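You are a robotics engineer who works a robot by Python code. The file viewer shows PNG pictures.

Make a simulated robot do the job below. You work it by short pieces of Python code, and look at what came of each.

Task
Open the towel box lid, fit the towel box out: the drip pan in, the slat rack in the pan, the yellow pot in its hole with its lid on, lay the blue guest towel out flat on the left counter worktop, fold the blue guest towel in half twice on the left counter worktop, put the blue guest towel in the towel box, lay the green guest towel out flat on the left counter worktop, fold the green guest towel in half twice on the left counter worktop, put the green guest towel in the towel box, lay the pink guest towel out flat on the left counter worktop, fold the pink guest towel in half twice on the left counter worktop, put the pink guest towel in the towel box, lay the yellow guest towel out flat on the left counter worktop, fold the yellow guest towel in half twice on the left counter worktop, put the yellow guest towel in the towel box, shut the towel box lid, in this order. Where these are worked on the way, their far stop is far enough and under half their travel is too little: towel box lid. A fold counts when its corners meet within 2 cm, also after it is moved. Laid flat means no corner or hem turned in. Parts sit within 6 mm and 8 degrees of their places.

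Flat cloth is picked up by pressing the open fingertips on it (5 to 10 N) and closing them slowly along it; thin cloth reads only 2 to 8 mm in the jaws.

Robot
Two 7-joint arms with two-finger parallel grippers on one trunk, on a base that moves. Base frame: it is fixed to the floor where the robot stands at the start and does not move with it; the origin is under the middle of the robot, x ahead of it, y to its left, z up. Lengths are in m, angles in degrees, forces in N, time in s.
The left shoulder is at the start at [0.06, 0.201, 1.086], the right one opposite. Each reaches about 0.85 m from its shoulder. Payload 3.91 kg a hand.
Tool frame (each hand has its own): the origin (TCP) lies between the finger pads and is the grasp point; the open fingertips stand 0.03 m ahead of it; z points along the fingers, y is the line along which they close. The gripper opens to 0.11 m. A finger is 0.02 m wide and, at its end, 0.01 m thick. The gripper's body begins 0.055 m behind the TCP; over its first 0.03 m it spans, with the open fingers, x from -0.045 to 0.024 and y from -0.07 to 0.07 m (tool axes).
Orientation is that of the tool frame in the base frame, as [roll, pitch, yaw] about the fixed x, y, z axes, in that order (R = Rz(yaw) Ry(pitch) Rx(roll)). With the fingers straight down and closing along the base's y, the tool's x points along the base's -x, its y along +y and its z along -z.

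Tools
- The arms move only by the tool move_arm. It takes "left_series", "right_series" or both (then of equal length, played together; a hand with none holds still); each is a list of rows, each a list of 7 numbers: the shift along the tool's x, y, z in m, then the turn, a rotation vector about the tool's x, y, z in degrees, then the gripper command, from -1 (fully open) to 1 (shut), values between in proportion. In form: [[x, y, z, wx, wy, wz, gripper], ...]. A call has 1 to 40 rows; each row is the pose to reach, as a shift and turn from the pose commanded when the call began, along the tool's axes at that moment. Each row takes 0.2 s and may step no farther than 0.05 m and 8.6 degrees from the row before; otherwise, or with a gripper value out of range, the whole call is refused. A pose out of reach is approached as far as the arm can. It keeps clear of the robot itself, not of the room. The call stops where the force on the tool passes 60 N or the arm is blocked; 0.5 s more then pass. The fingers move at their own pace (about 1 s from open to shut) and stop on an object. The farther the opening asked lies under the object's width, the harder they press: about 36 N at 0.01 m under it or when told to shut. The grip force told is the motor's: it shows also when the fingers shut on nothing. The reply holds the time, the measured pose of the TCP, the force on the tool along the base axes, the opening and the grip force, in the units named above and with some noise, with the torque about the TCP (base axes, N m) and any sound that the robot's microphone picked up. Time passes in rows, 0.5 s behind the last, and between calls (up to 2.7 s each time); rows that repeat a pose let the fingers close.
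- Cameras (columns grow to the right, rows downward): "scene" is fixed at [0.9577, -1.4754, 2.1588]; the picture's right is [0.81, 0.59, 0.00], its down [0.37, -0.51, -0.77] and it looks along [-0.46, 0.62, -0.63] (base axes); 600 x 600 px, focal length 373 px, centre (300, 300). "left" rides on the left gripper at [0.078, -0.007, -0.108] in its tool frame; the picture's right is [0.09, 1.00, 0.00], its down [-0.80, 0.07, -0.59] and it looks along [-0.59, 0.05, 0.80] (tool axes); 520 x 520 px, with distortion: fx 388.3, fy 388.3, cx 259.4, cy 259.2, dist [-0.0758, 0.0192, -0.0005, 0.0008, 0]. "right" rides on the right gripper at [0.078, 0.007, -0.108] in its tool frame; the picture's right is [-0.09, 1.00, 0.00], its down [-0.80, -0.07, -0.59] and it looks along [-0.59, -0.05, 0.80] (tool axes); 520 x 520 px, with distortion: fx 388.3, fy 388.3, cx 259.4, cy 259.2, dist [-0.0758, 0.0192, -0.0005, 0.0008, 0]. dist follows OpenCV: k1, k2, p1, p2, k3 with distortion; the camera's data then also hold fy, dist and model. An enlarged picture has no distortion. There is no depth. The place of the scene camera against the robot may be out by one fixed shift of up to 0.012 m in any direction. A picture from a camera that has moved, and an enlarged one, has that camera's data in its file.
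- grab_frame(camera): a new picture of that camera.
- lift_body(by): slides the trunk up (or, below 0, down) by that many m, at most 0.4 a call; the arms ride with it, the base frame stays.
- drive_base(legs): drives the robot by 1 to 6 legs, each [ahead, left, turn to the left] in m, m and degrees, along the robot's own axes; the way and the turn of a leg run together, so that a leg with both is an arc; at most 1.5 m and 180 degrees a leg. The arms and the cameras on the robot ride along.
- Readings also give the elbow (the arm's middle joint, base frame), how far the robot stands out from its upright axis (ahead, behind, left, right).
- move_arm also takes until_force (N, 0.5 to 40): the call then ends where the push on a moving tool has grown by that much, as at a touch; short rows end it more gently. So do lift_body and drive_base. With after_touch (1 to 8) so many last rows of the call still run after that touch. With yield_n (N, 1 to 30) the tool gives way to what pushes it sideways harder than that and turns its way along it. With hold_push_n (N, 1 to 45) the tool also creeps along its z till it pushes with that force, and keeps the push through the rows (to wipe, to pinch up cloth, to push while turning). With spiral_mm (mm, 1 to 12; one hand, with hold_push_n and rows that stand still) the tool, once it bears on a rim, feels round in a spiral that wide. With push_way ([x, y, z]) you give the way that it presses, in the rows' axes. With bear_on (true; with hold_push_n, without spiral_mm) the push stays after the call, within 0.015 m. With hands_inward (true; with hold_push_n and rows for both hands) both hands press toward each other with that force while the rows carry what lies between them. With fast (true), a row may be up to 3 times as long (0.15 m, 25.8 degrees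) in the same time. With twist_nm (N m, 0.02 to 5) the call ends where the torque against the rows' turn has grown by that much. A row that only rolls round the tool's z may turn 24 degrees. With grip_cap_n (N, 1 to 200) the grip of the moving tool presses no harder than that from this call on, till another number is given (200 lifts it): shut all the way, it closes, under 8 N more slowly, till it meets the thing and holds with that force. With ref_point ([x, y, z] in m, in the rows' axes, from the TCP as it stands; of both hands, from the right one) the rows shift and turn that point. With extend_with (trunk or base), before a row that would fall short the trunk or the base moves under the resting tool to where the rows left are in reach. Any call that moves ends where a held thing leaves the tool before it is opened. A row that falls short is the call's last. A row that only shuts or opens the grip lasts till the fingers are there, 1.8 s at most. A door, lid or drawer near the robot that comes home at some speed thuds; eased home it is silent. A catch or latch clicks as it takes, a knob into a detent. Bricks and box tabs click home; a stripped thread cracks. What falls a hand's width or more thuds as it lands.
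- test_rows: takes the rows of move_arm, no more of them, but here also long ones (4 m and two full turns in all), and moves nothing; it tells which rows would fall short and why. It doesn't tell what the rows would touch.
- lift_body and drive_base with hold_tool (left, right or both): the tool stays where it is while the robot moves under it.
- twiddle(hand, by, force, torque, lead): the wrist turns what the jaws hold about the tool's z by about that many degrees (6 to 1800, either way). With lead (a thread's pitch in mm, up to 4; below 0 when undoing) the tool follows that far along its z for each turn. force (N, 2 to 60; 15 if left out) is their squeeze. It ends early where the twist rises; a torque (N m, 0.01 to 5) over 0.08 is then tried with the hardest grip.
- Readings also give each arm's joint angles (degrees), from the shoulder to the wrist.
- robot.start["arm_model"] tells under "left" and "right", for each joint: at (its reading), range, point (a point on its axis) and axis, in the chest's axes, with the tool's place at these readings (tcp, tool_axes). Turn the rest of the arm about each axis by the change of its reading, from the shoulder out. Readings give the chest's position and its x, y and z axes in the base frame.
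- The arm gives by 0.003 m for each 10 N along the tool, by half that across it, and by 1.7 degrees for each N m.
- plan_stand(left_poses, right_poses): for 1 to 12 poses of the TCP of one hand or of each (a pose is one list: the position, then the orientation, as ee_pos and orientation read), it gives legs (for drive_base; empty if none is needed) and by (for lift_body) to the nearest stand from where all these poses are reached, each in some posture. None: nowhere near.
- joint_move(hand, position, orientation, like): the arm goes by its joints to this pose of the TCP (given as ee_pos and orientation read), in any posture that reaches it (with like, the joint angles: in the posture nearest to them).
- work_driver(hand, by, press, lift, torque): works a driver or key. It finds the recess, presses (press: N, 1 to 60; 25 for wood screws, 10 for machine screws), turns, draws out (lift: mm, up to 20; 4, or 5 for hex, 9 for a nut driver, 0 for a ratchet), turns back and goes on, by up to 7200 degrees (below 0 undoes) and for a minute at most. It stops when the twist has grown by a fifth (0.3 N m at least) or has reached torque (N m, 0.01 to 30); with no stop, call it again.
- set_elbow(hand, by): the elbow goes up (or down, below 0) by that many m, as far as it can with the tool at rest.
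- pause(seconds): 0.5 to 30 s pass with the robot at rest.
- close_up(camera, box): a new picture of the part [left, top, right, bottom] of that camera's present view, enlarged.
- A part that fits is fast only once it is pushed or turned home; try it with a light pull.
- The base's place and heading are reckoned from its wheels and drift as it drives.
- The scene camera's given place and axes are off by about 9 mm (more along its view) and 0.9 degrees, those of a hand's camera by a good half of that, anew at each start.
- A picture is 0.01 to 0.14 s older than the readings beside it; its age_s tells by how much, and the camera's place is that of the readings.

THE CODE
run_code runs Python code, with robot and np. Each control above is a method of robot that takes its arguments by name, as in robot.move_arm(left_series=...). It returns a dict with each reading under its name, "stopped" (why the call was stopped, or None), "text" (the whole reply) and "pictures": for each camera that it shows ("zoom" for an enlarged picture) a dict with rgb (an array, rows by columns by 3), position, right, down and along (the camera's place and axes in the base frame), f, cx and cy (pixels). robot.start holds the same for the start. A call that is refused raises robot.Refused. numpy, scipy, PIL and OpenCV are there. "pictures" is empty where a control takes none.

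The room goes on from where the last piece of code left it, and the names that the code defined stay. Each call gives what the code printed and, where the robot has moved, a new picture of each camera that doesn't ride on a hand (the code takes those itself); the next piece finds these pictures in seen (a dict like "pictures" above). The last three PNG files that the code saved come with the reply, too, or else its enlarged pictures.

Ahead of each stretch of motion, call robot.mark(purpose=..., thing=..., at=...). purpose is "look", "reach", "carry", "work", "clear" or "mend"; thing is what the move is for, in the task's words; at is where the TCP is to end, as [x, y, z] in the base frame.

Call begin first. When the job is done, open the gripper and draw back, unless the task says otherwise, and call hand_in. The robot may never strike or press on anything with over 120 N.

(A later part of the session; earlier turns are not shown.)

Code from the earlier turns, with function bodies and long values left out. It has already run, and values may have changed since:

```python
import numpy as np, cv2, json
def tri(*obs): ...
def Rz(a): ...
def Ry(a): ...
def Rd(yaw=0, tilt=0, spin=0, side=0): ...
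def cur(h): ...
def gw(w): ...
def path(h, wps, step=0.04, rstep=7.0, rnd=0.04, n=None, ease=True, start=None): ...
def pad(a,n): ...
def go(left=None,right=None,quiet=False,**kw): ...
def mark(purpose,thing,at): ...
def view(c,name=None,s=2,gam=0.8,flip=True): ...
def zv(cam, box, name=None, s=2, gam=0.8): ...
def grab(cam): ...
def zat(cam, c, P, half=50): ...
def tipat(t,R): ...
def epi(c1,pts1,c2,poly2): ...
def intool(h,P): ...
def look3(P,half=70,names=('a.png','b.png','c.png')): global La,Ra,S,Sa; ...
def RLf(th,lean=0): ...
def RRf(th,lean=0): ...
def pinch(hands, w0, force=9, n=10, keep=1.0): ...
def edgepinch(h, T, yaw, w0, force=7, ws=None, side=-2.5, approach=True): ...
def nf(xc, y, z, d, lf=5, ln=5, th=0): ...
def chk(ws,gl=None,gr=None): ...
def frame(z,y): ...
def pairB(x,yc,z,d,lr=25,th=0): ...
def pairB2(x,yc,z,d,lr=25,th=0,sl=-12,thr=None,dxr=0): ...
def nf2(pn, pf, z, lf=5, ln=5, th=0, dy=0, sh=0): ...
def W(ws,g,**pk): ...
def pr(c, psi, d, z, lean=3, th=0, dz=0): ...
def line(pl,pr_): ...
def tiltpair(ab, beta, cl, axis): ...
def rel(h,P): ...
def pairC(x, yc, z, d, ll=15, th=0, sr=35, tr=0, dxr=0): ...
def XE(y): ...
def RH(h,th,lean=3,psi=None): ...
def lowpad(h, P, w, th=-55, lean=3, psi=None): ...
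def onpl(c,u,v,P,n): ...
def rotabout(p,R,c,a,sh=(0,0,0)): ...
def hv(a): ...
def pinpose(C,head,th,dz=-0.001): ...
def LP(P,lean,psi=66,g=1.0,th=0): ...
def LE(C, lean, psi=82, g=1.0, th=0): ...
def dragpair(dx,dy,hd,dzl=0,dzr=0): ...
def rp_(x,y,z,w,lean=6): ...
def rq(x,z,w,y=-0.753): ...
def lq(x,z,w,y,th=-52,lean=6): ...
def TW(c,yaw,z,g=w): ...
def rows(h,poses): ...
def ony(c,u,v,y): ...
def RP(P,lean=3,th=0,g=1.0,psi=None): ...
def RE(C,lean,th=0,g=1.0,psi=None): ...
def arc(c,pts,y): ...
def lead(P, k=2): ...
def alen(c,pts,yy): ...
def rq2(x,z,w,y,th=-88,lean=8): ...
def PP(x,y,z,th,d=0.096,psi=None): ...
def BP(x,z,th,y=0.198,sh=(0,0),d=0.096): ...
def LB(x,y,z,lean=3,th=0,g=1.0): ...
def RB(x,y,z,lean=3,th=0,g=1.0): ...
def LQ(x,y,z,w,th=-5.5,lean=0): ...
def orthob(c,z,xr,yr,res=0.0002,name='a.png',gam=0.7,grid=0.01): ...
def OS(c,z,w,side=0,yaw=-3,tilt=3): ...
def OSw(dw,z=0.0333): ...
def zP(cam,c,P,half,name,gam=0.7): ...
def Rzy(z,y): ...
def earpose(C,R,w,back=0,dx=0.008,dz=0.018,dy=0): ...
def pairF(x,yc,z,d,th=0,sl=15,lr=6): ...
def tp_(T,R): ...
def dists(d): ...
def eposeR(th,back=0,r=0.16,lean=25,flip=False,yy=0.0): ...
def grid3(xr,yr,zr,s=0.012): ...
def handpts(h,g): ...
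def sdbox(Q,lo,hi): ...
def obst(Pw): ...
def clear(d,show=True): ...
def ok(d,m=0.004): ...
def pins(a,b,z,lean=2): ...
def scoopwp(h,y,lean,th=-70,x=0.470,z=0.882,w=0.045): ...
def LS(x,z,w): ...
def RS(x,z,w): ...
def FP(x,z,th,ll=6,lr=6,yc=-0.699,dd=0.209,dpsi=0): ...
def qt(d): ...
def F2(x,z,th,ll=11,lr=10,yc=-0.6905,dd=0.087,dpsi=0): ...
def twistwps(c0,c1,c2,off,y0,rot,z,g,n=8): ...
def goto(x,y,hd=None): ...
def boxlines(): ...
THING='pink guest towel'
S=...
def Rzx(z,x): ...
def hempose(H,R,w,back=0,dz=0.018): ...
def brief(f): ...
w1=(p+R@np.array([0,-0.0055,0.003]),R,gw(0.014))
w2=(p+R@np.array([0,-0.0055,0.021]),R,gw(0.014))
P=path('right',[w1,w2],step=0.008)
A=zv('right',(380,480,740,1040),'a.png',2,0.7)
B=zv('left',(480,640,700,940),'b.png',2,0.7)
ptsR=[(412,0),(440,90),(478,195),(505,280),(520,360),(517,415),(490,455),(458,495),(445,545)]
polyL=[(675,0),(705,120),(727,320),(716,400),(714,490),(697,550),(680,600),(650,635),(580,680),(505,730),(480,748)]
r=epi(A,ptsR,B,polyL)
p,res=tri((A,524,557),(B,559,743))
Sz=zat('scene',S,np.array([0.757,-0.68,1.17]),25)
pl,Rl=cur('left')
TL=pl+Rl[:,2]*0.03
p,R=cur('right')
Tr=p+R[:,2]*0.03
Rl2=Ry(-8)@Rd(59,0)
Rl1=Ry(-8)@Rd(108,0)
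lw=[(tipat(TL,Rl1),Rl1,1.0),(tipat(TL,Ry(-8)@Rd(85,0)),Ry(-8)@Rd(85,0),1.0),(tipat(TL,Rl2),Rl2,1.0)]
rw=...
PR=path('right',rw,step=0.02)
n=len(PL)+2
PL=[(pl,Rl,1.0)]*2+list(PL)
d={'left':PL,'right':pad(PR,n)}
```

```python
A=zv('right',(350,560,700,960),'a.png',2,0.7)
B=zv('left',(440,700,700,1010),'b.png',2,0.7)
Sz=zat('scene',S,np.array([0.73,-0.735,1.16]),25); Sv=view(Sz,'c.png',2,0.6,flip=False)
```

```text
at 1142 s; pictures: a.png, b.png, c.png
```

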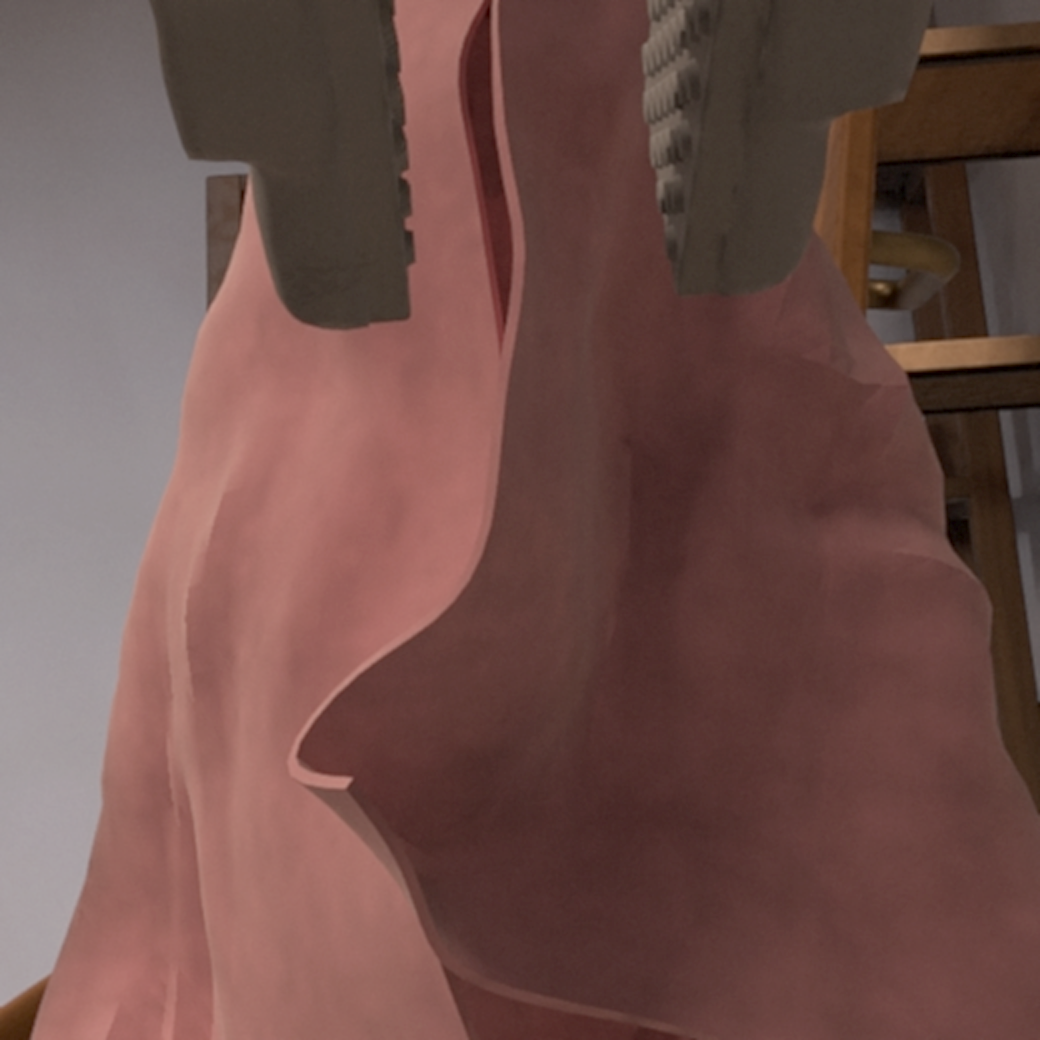

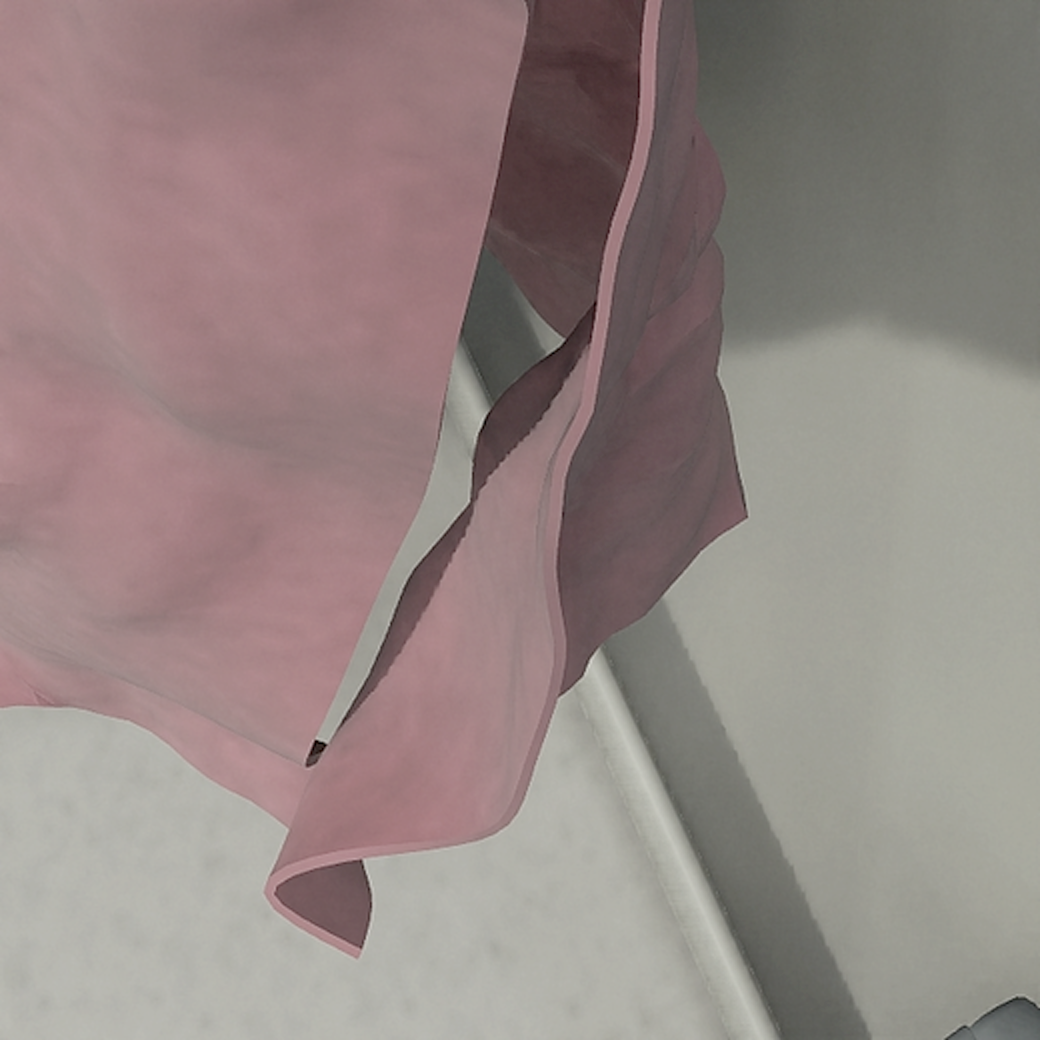

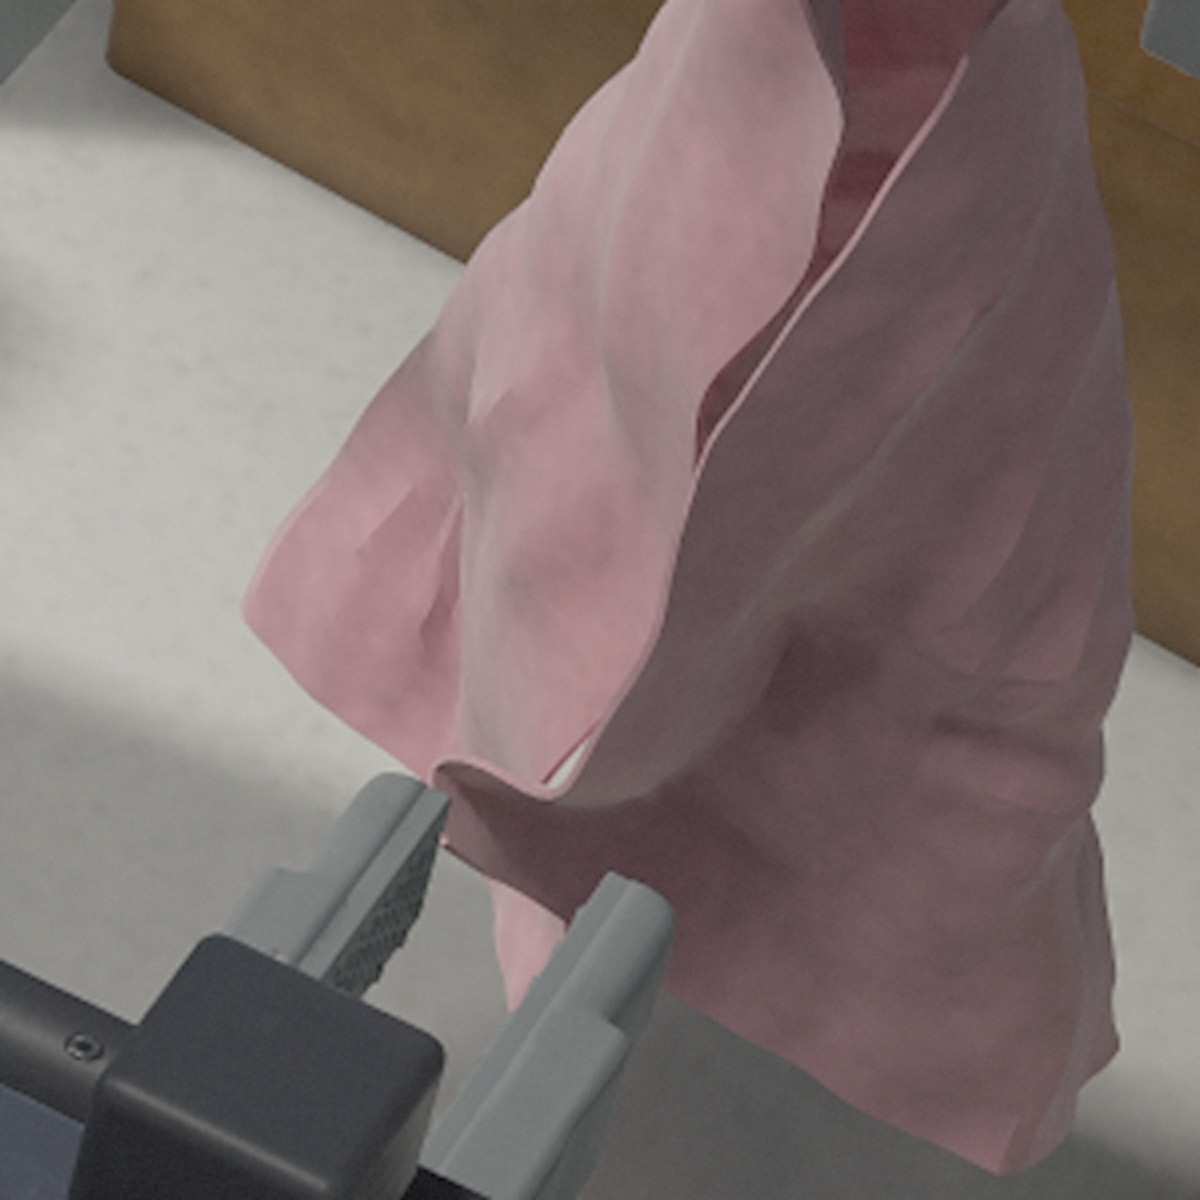

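```python
ptsR=[(496,0),(503,130),(519,245),(508,360),(497,460),(485,545),(462,592),(400,638),(330,695),(293,762)]
polyL=[(652,0),(645,130),(612,240),(590,400),(560,470),(552,550),(560,650),(540,740),(512,818),(470,840),(370,850),(300,866),(268,892)]
r=epi(A,ptsR,B,polyL)
for q in r: print(rel('right',q))
p,res=tri((A,351,779),(B,360,957)); print('tip',p,res,rel('right',p))
p,res=tri((A,293,762),(B,268,892)); print('hook',p,res,rel('right',p))
print('c4 edge')
r=epi(A,[(485,5),(462,80),(478,200),(497,340)],B,[(527,10),(490,220),(455,360),(430,480),(375,610),(305,765)])
for q in r: print(rel('right',q))
```

```text
(496, 0) [565. 458.] [ 0.7297 -0.7293  1.1926] [0.0, 0.0]
(503, 130) [553. 557.] [ 0.7296 -0.7334  1.1767] [0.0, 0.0]
(519, 245) [559. 640.] [ 0.7307 -0.738   1.1634] [0.0, 0.0]
(508, 360) [543. 728.] [ 0.729  -0.7426  1.1513] [0.0, 0.0]
(497, 460) [524. 786.] [ 0.7274 -0.7453  1.1416] [0.0, 0.0]
(485, 545) [502. 823.] [ 0.7259 -0.7466  1.1338] [0.0, 0.0]
(462, 592) [471. 839.] [ 0.7234 -0.7462  1.1297] [0.0, 0.0]
(400, 638) [398. 847.] [ 0.7171 -0.7433  1.1259] [0.0, 0.0]
(330, 695) [317. 862.] [ 0.7099 -0.7405  1.1211] [0.0, 0.0]
(293, 762) [276. 886.] [ 0.7061 -0.7401  1.1154] [0.0, 0.0]
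[-47.3  -1.3  40.8]
[-31.   -0.5  41.7]
[-16.9  -1.   41.3]
[-4.1  1.4 40.6]
[ 5.9  3.4 41.1]
[13.7  5.2 42.2]
[17.3  7.8 43.9]
[19.8 14.  48.1]
[23.2 21.2 52.5]
[28.4 25.1 54.9]
tip [ 0.7121 -0.7493  1.1142] [0.0006, 0.0006] [32.5 19.7 46.1]
hook [ 0.7056 -0.7402  1.1153] [0.0005, 0.0005] [28.5 25.5 54.8]
c4 edge
(485, 5) [473. 288.] [ 0.7279 -0.7142  1.1965] [0.0001, 0.0001]
(462, 80) [448. 393.] [ 0.7248 -0.719   1.1861] [0.0, 0.0]
(478, 200) [437. 447.] [ 0.7259 -0.7197  1.1718] [0.0, 0.0]
(497, 340) [424. 493.] [ 0.7272 -0.7198  1.1559] [0.0, 0.0]
[-55.6  -0.6  54.2]
[-44.5   3.1  52.9]
[-30.5   2.5  56.5]
[-15.3   1.7  61.1]
at 1142 s; pictures: none, as the robot has not moved
```

```python
p,R=cur('right')
w1=(p+R@np.array([0,0.001,0.03]),R,gw(0.016)); w2=(p+R@np.array([0.0,0.001,0.057]),R,gw(0.016))
mark('reach',THING,w2[0])
P=path('right',[w1,w2],step=0.014)
go(right=P)
robot.pause(seconds=0.5)
look3(np.array([0.727,-0.74,1.16]),50)
A=zv('right',(350,500,750,960),'a.png',2,0.7)
B=zv('left',(440,720,740,1040),'b.png',2,0.7)
Sz=zat('scene',S,np.array([0.73,-0.735,1.16]),25); Sv=view(Sz,'c.png',2,0.6,flip=False)
```

```text
t=1143.5 stop=None
 r p=[0.7298, -0.7568, 1.1512] o=[-174.9, 72.6, -81.7] F=[-0.1, 1.0, -0.9] M=[0.05, 0.0, 0.03] w=0.0169 gf=0.1 q=[-32.0, 39.1, -46.3, 89.0, 75.4, 94.1, -125.5]
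  >> right joints allow a turn about the tool's z of: [300.0, -50.0]
at 1144 s; pictures: scene, a.png, b.png, c.png
```

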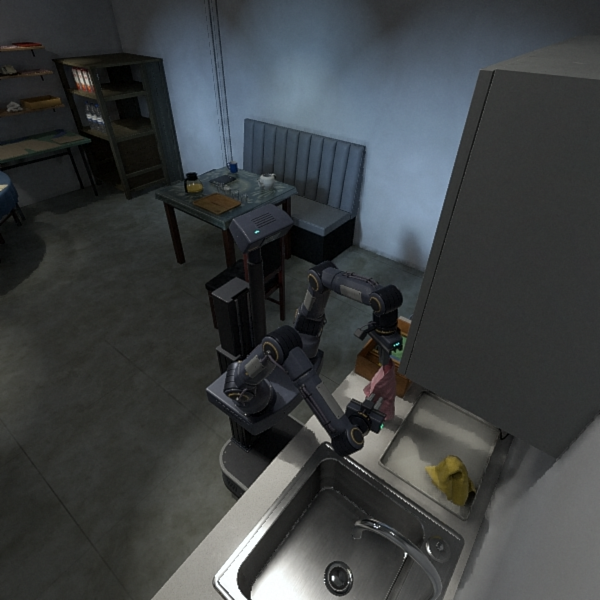

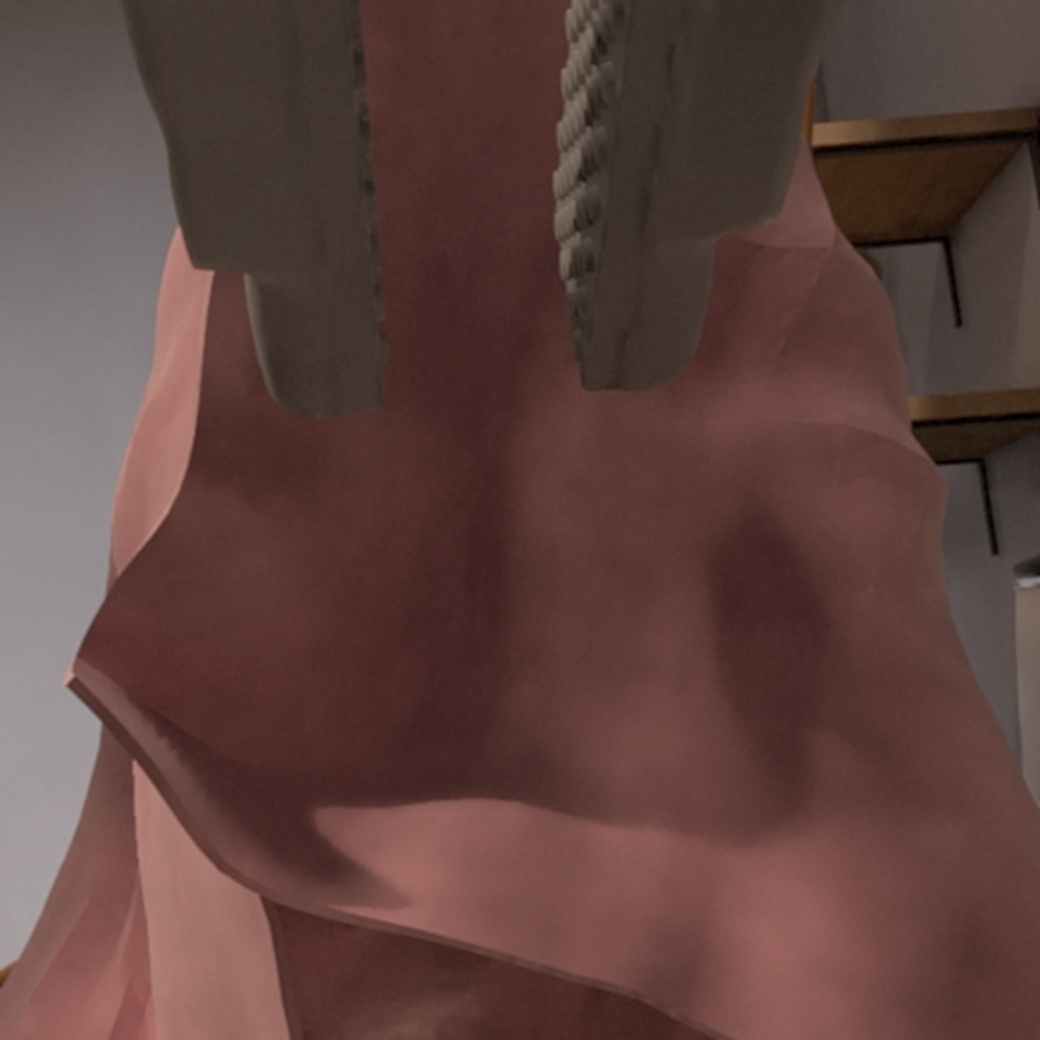

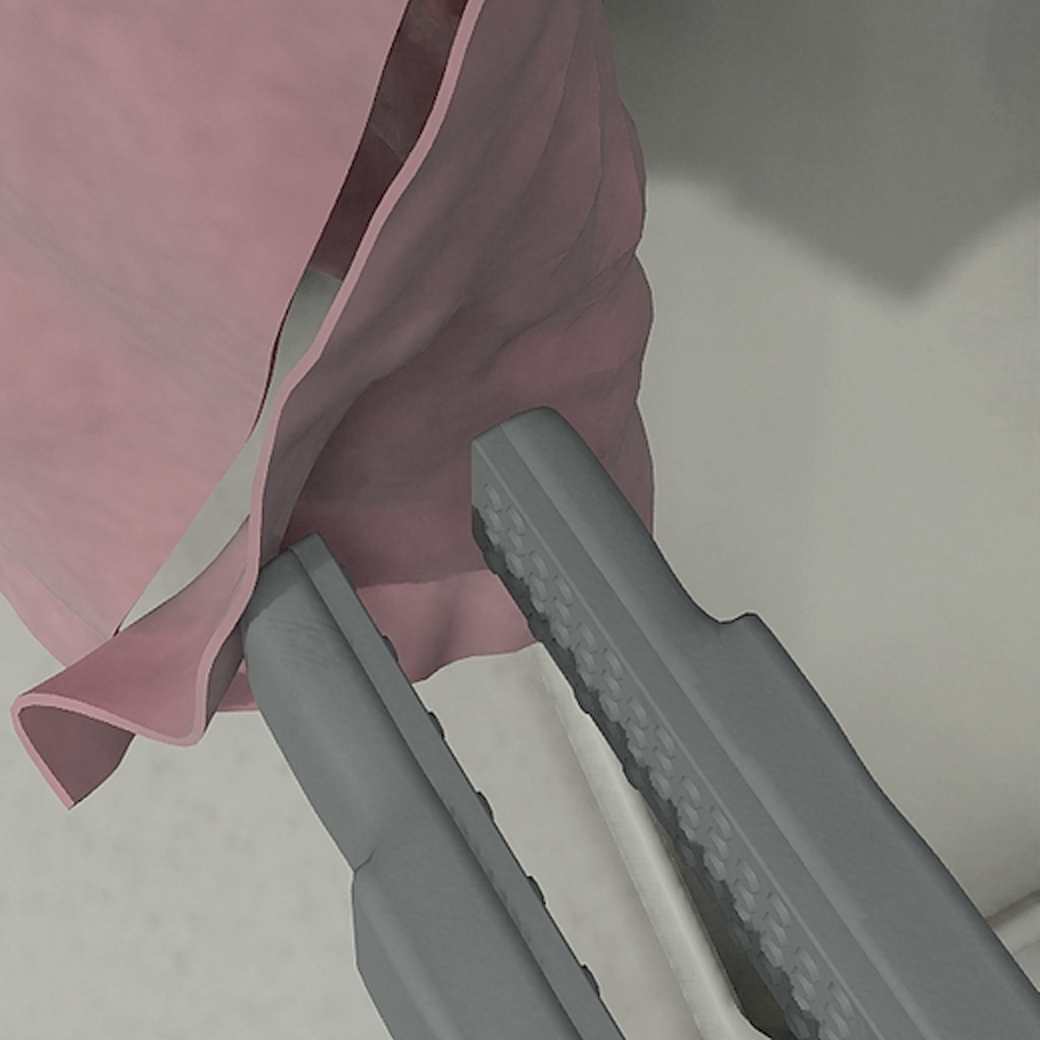

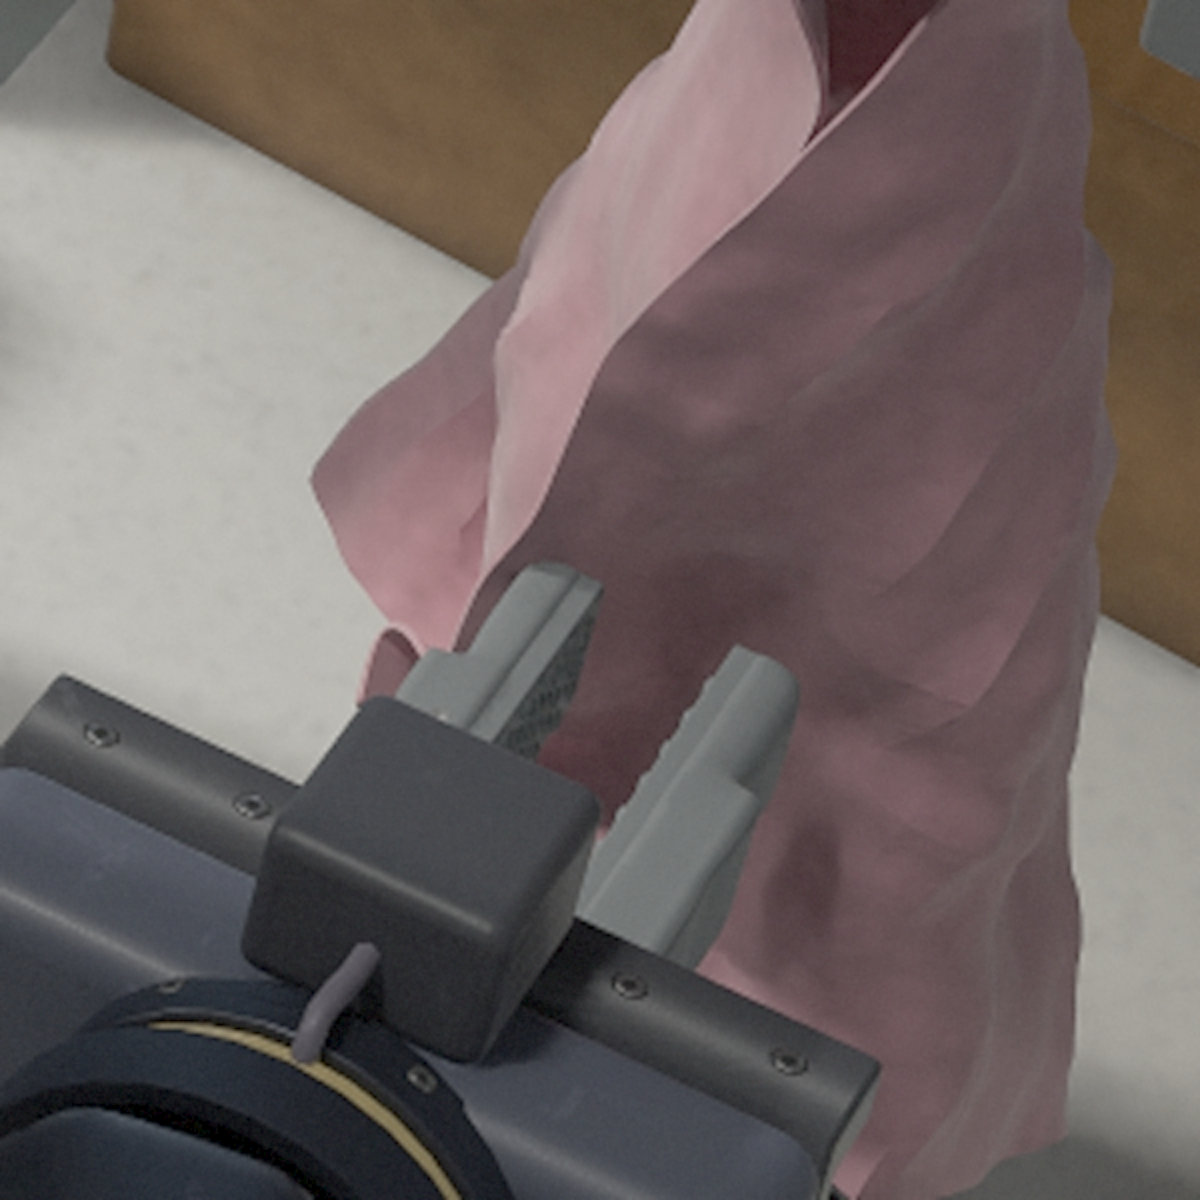

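```python
ptsR=[(212,275),(205,350),(192,450),(172,515),(115,580),(75,660)]
polyL=[(475,0),(435,120),(375,220),(320,350),(280,410),(258,500),(250,580),(210,650),(198,730),(180,742),(100,712),(40,698),(15,708)]
r=epi(A,ptsR,B,polyL)
for q in r: print(rel('right',q))
p,res=tri((A,68,682),(B,72,806)); print('tip',p,res,rel('right',p))
r0=robot.pause(seconds=1.0)
A=zv('right',(350,500,750,960),'a.png',2,0.7)
B=zv('left',(440,720,740,1040),'b.png',2,0.7)
```

```text
(212, 275) [208. 661.] [ 0.7047 -0.7324  1.1464] [0.0, 0.0]
(205, 350) [203. 694.] [ 0.7042 -0.7339  1.1392] [0.0, 0.0]
(192, 450) [194. 733.] [ 0.7033 -0.7356  1.1302] [0.0, 0.0]
(172, 515) [163. 736.] [ 0.7011 -0.7338  1.1249] [0.0, 0.0]
(115, 580) [ 75. 706.] [ 0.6944 -0.7267  1.1201] [0.0, 0.0]
(75, 660) [ 23. 705.] [ 0.69   -0.7232  1.1134] [0.0, 0.0]
[-3.7 23.7 -4.1]
[ 3.5 24.5 -3.4]
[12.6 25.8 -2.2]
[17.  28.   1.1]
[19.3 34.3  9.7]
[24.4 38.7 15.3]
tip [ 0.6917 -0.734   1.1116] [0.0003, 0.0003] [29.4 37.7  5.4]
at 1145 s; pictures: scene, a.png, b.png
```

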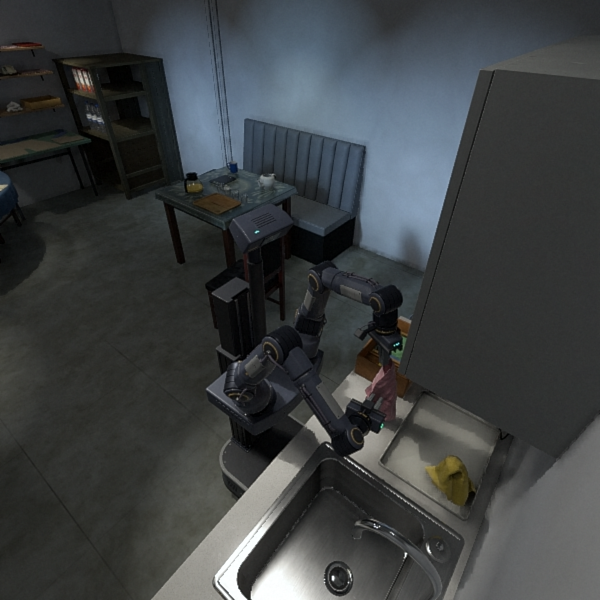

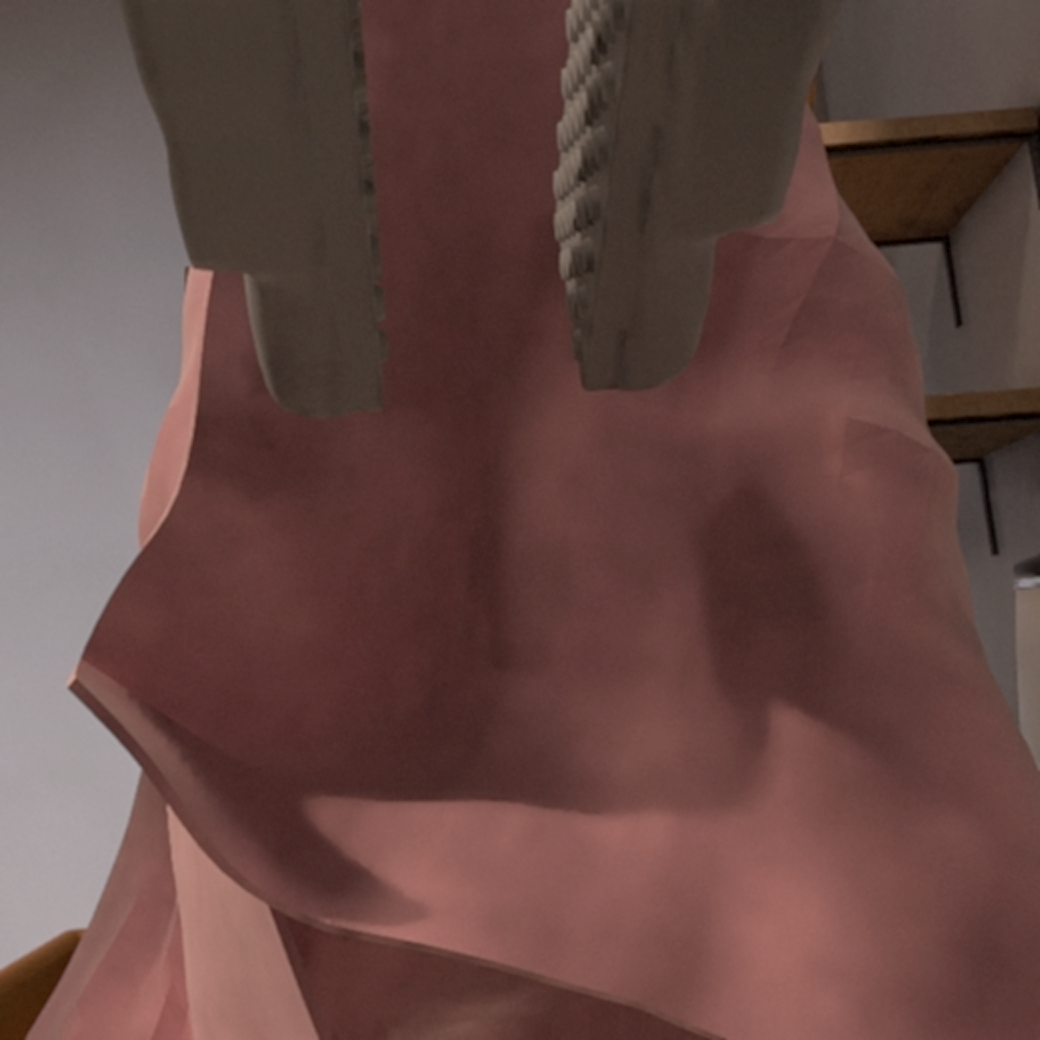

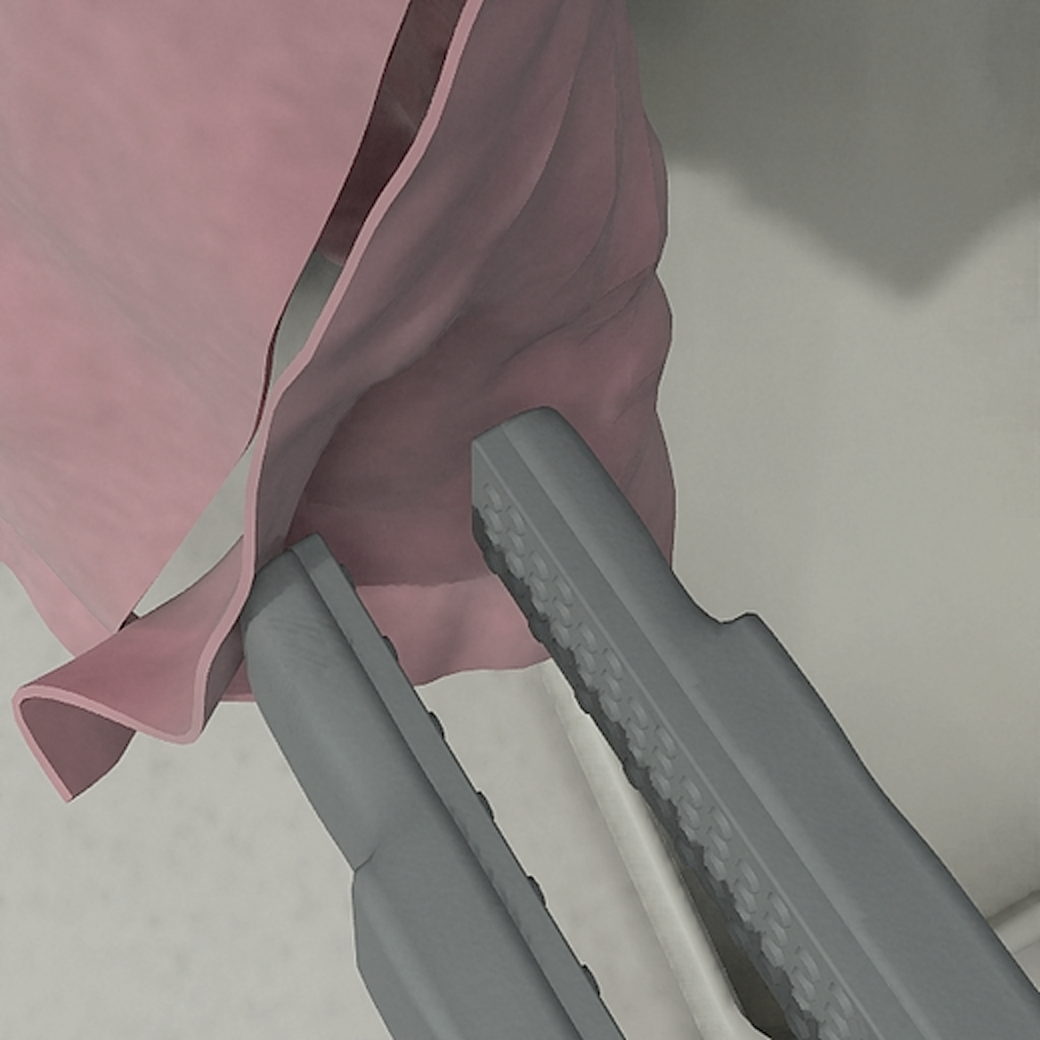

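```python
p,R=cur('right'); Tr=p+R[:,2]*0.03
R2=Rz(-21)@R
w1=(tipat(Tr-R[:,2]*0.022,R),R,gw(0.02)); w2=(tipat([0.7097,-0.7636,1.154],R2),R2,gw(0.022))
mark('mend',THING,w2[0])
P=path('right',[w1,w2],step=0.008,rstep=4)
print(ok({'right':P}))
go(right=P)
def hemtrack(n=4,dt=0.5):
    out=[]
    for i in range(n):
        c=grab('left'); im=c['rgb'].astype(float)
        m=(im[...,0]>im[...,1]*1.12)&(im[...,0]>im[...,2]*1.03)&(im[...,2]>im[...,1]*0.95)
        vs,us=np.nonzero(m); out.append((round(us.mean(),1),round(vs.mean(),1),len(us)))
        if i<n-1: robot.pause(seconds=dt)
    return out
robot.pause(seconds=2.0)
print(hemtrack(4))
A=zv('right',(330,540,730,1000),'a.png',2,0.7)
B=zv('left',(400,720,700,1040),'b.png',2,0.7)
```

```text
clearance mm: all over 25
every row is in reach
True
t=1147.4 stop=None
 r p=[0.701, -0.7912, 1.162] o=[-174.6, 72.7, -102.0] F=[0.3, 1.2, -0.9] M=[0.04, -0.01, 0.0] w=0.0202 gf=0.1 q=[-42.0, 23.5, -54.9, 108.7, 78.5, 75.0, -125.8]
  >> right joints allow a turn about the tool's z of: [300.0, -40.0]
[(np.float64(278.0), np.float64(126.8), 21286), (np.float64(278.9), np.float64(127.3), 21349), (np.float64(278.4), np.float64(127.5), 21287), (np.float64(277.9), np.float64(126.8), 21237)]
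at 1152 s; pictures: scene, a.png, b.png
```

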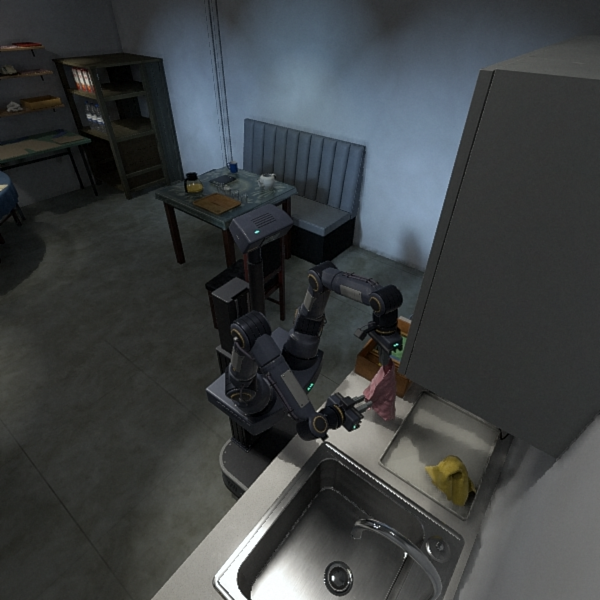

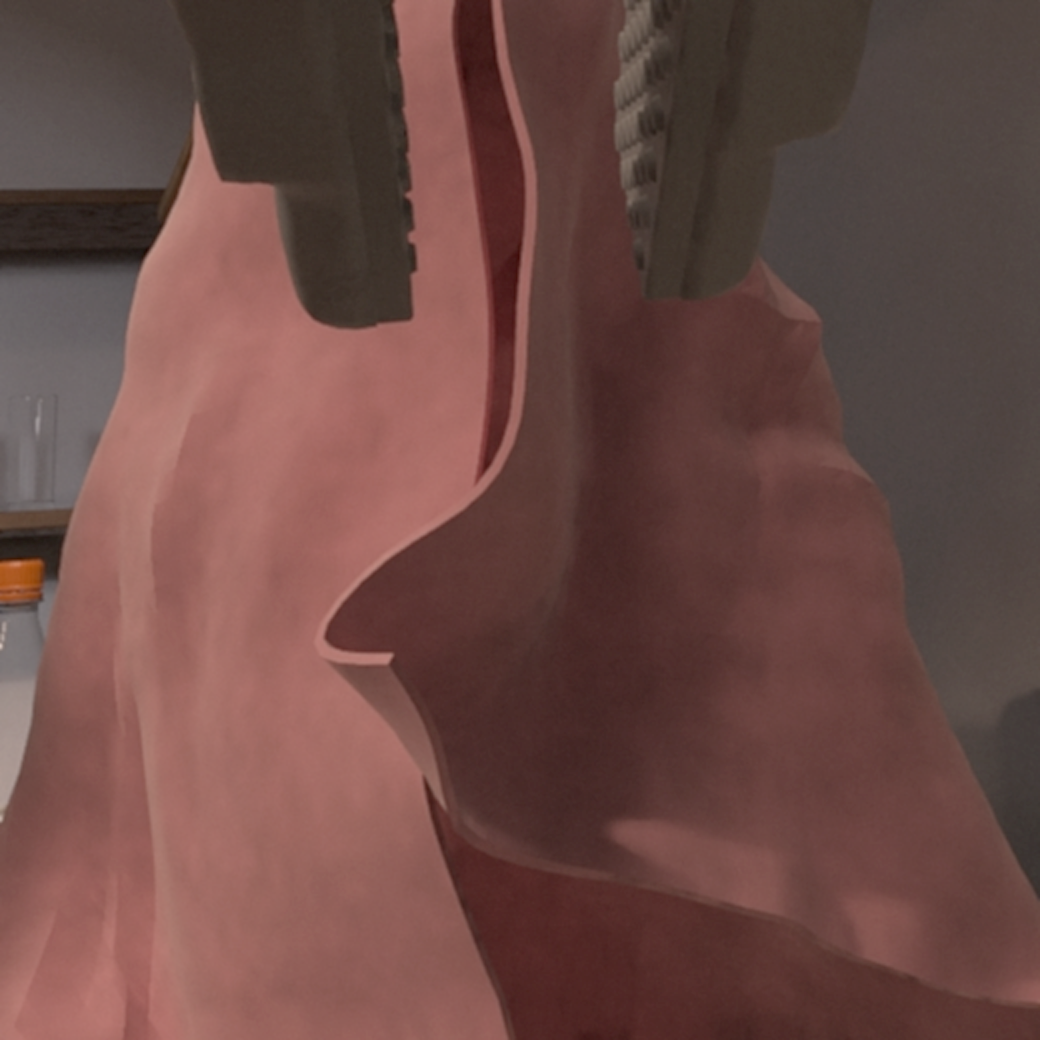

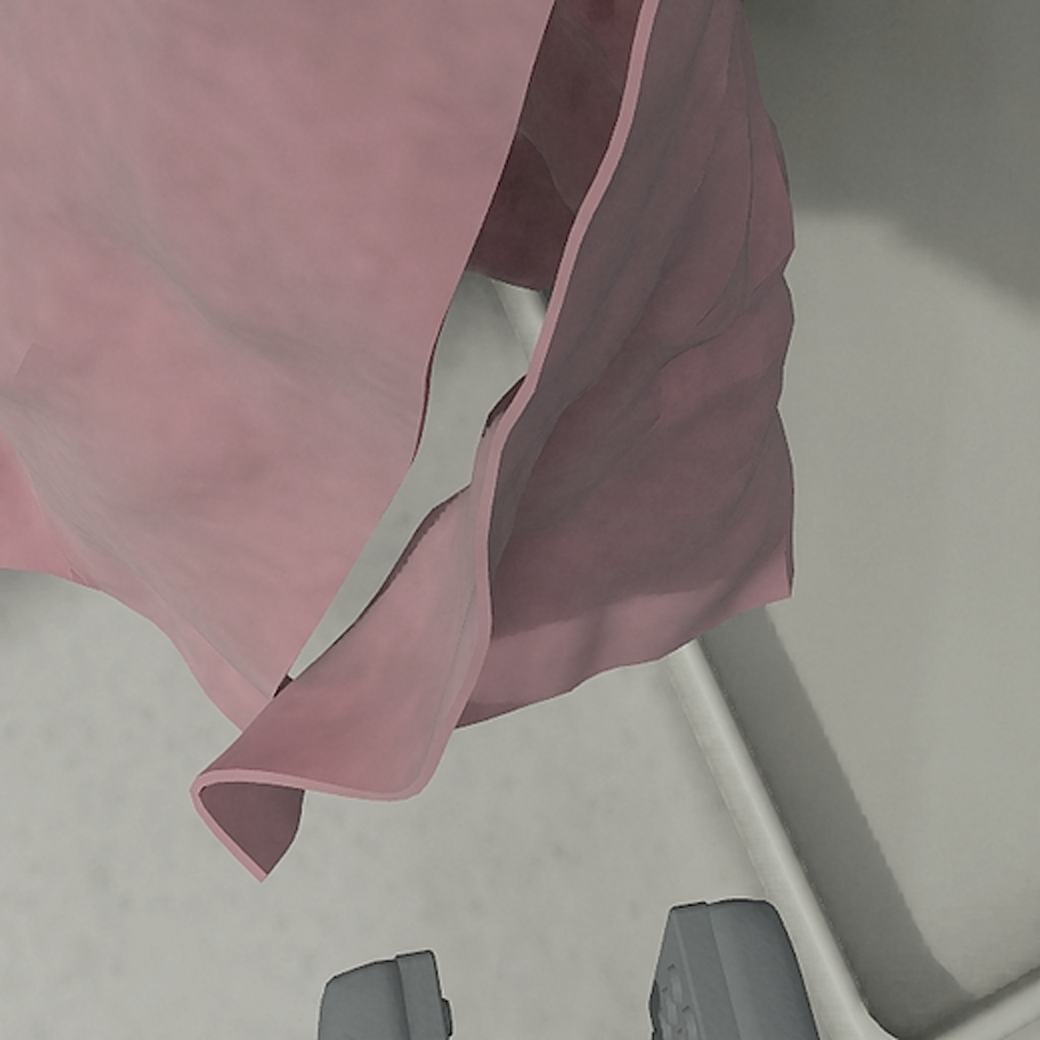

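```python
ptsR=[(497,0),(515,100),(531,190),(524,300),(517,400),(502,458),(465,507),(400,548),(345,598),(321,643)]
polyL=[(650,0),(620,130),(575,240),(528,390),(495,450),(482,530),(485,630),(455,710),(425,785),(400,797),(330,788),(240,775),(195,790)]
r=epi(A,ptsR,B,polyL)
for q in r: print(rel('right',q))
p,res=tri((A,392,659),(B,263,880)); print('tip',p,res,rel('right',p))
print('c4 edge')
r=epi(A,[(455,20),(472,150),(488,300),(483,440)],B,[(552,0),(505,160),(465,275),(430,370),(412,465),(350,570),(288,675)])
for q in r: print(rel('right',q))
```

```text
(497, 0) [531. 380.] [ 0.723  -0.725   1.1884] [0.0, 0.0]
(515, 100) [523. 398.] [ 0.7251 -0.7237  1.176 ] [0.0, 0.0]
(531, 190) [515. 413.] [ 0.7268 -0.7225  1.165 ] [0.0, 0.0]
(524, 300) [485. 513.] [ 0.7233 -0.7272  1.1511] [0.0, 0.0]
(517, 400) [467. 677.] [ 0.7177 -0.7383  1.1388] [0.0, 0.0]
(502, 458) [446. 733.] [ 0.7146 -0.7413  1.1328] [0.0, 0.0]
(465, 507) [408. 793.] [ 0.7095 -0.7441  1.1281] [0.0, 0.0]
(400, 548) [337. 789.] [ 0.7036 -0.7403  1.1246] [0.0, 0.0]
(345, 598) [277. 780.] [ 0.6988 -0.7364  1.1202] [0.0001, 0.0001]
(321, 643) [246. 776.] [ 0.6966 -0.7342  1.116 ] [0.0, 0.0]
[-45.9  -2.2  28.8]
[-34.5  -3.5  34.3]
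[-24.5  -4.5  39.1]
[-9.6 -2.1 38. ]
[ 5.7  0.3 29.8]
[12.6  2.5 28. ]
[18.2  6.7 25.4]
[20.7 13.6 28.2]
[24.1 19.4 31.6]
[27.6 22.3 34.2]
tip [ 0.6978 -0.7443  1.1143] [0.0033, 0.0033] [32.1 18.2 25.9]
c4 edge
(455, 20) [460. 288.] [ 0.7206 -0.7152  1.1888] [0.0, 0.0]
(472, 150) [446. 327.] [ 0.7223 -0.7139  1.172 ] [0.0, 0.0]
(488, 300) [429. 377.] [ 0.7235 -0.7133  1.1531] [0.0, 0.0]
(483, 440) [401. 483.] [ 0.7202 -0.7183  1.1361] [0.0, 0.0]
[-48.9   2.9  36.9]
[-33.3   2.1  43.6]
[-15.6   1.7  50.1]
[ 2.3  3.9 49.6]
at 1152 s; pictures: none, as the robot has not moved
```

```python
p,R=cur('right')
w2=(p+R@np.array([0.0,0.0,0.044]),R,gw(0.02))
mark('reach',THING,w2[0])
P=path('right',[w2],step=0.014)
go(right=P)
A=zv('right',(330,500,730,960),'a.png',2,0.7)
B=zv('left',(400,720,700,1040),'b.png',2,0.7)
```

```text
t=1152.8 stop=None
 r p=[0.7143, -0.7512, 1.1493] o=[-174.5, 72.7, -101.8] F=[0.1, 1.1, -1.1] M=[0.07, -0.03, -0.02] w=0.0202 gf=0.1 q=[-42.9, 27.9, -50.7, 108.2, 84.0, 71.3, -127.2]
  >> right joints allow a turn about the tool's z of: [300.0, -40.0]
at 1153 s; pictures: scene, a.png, b.png
```

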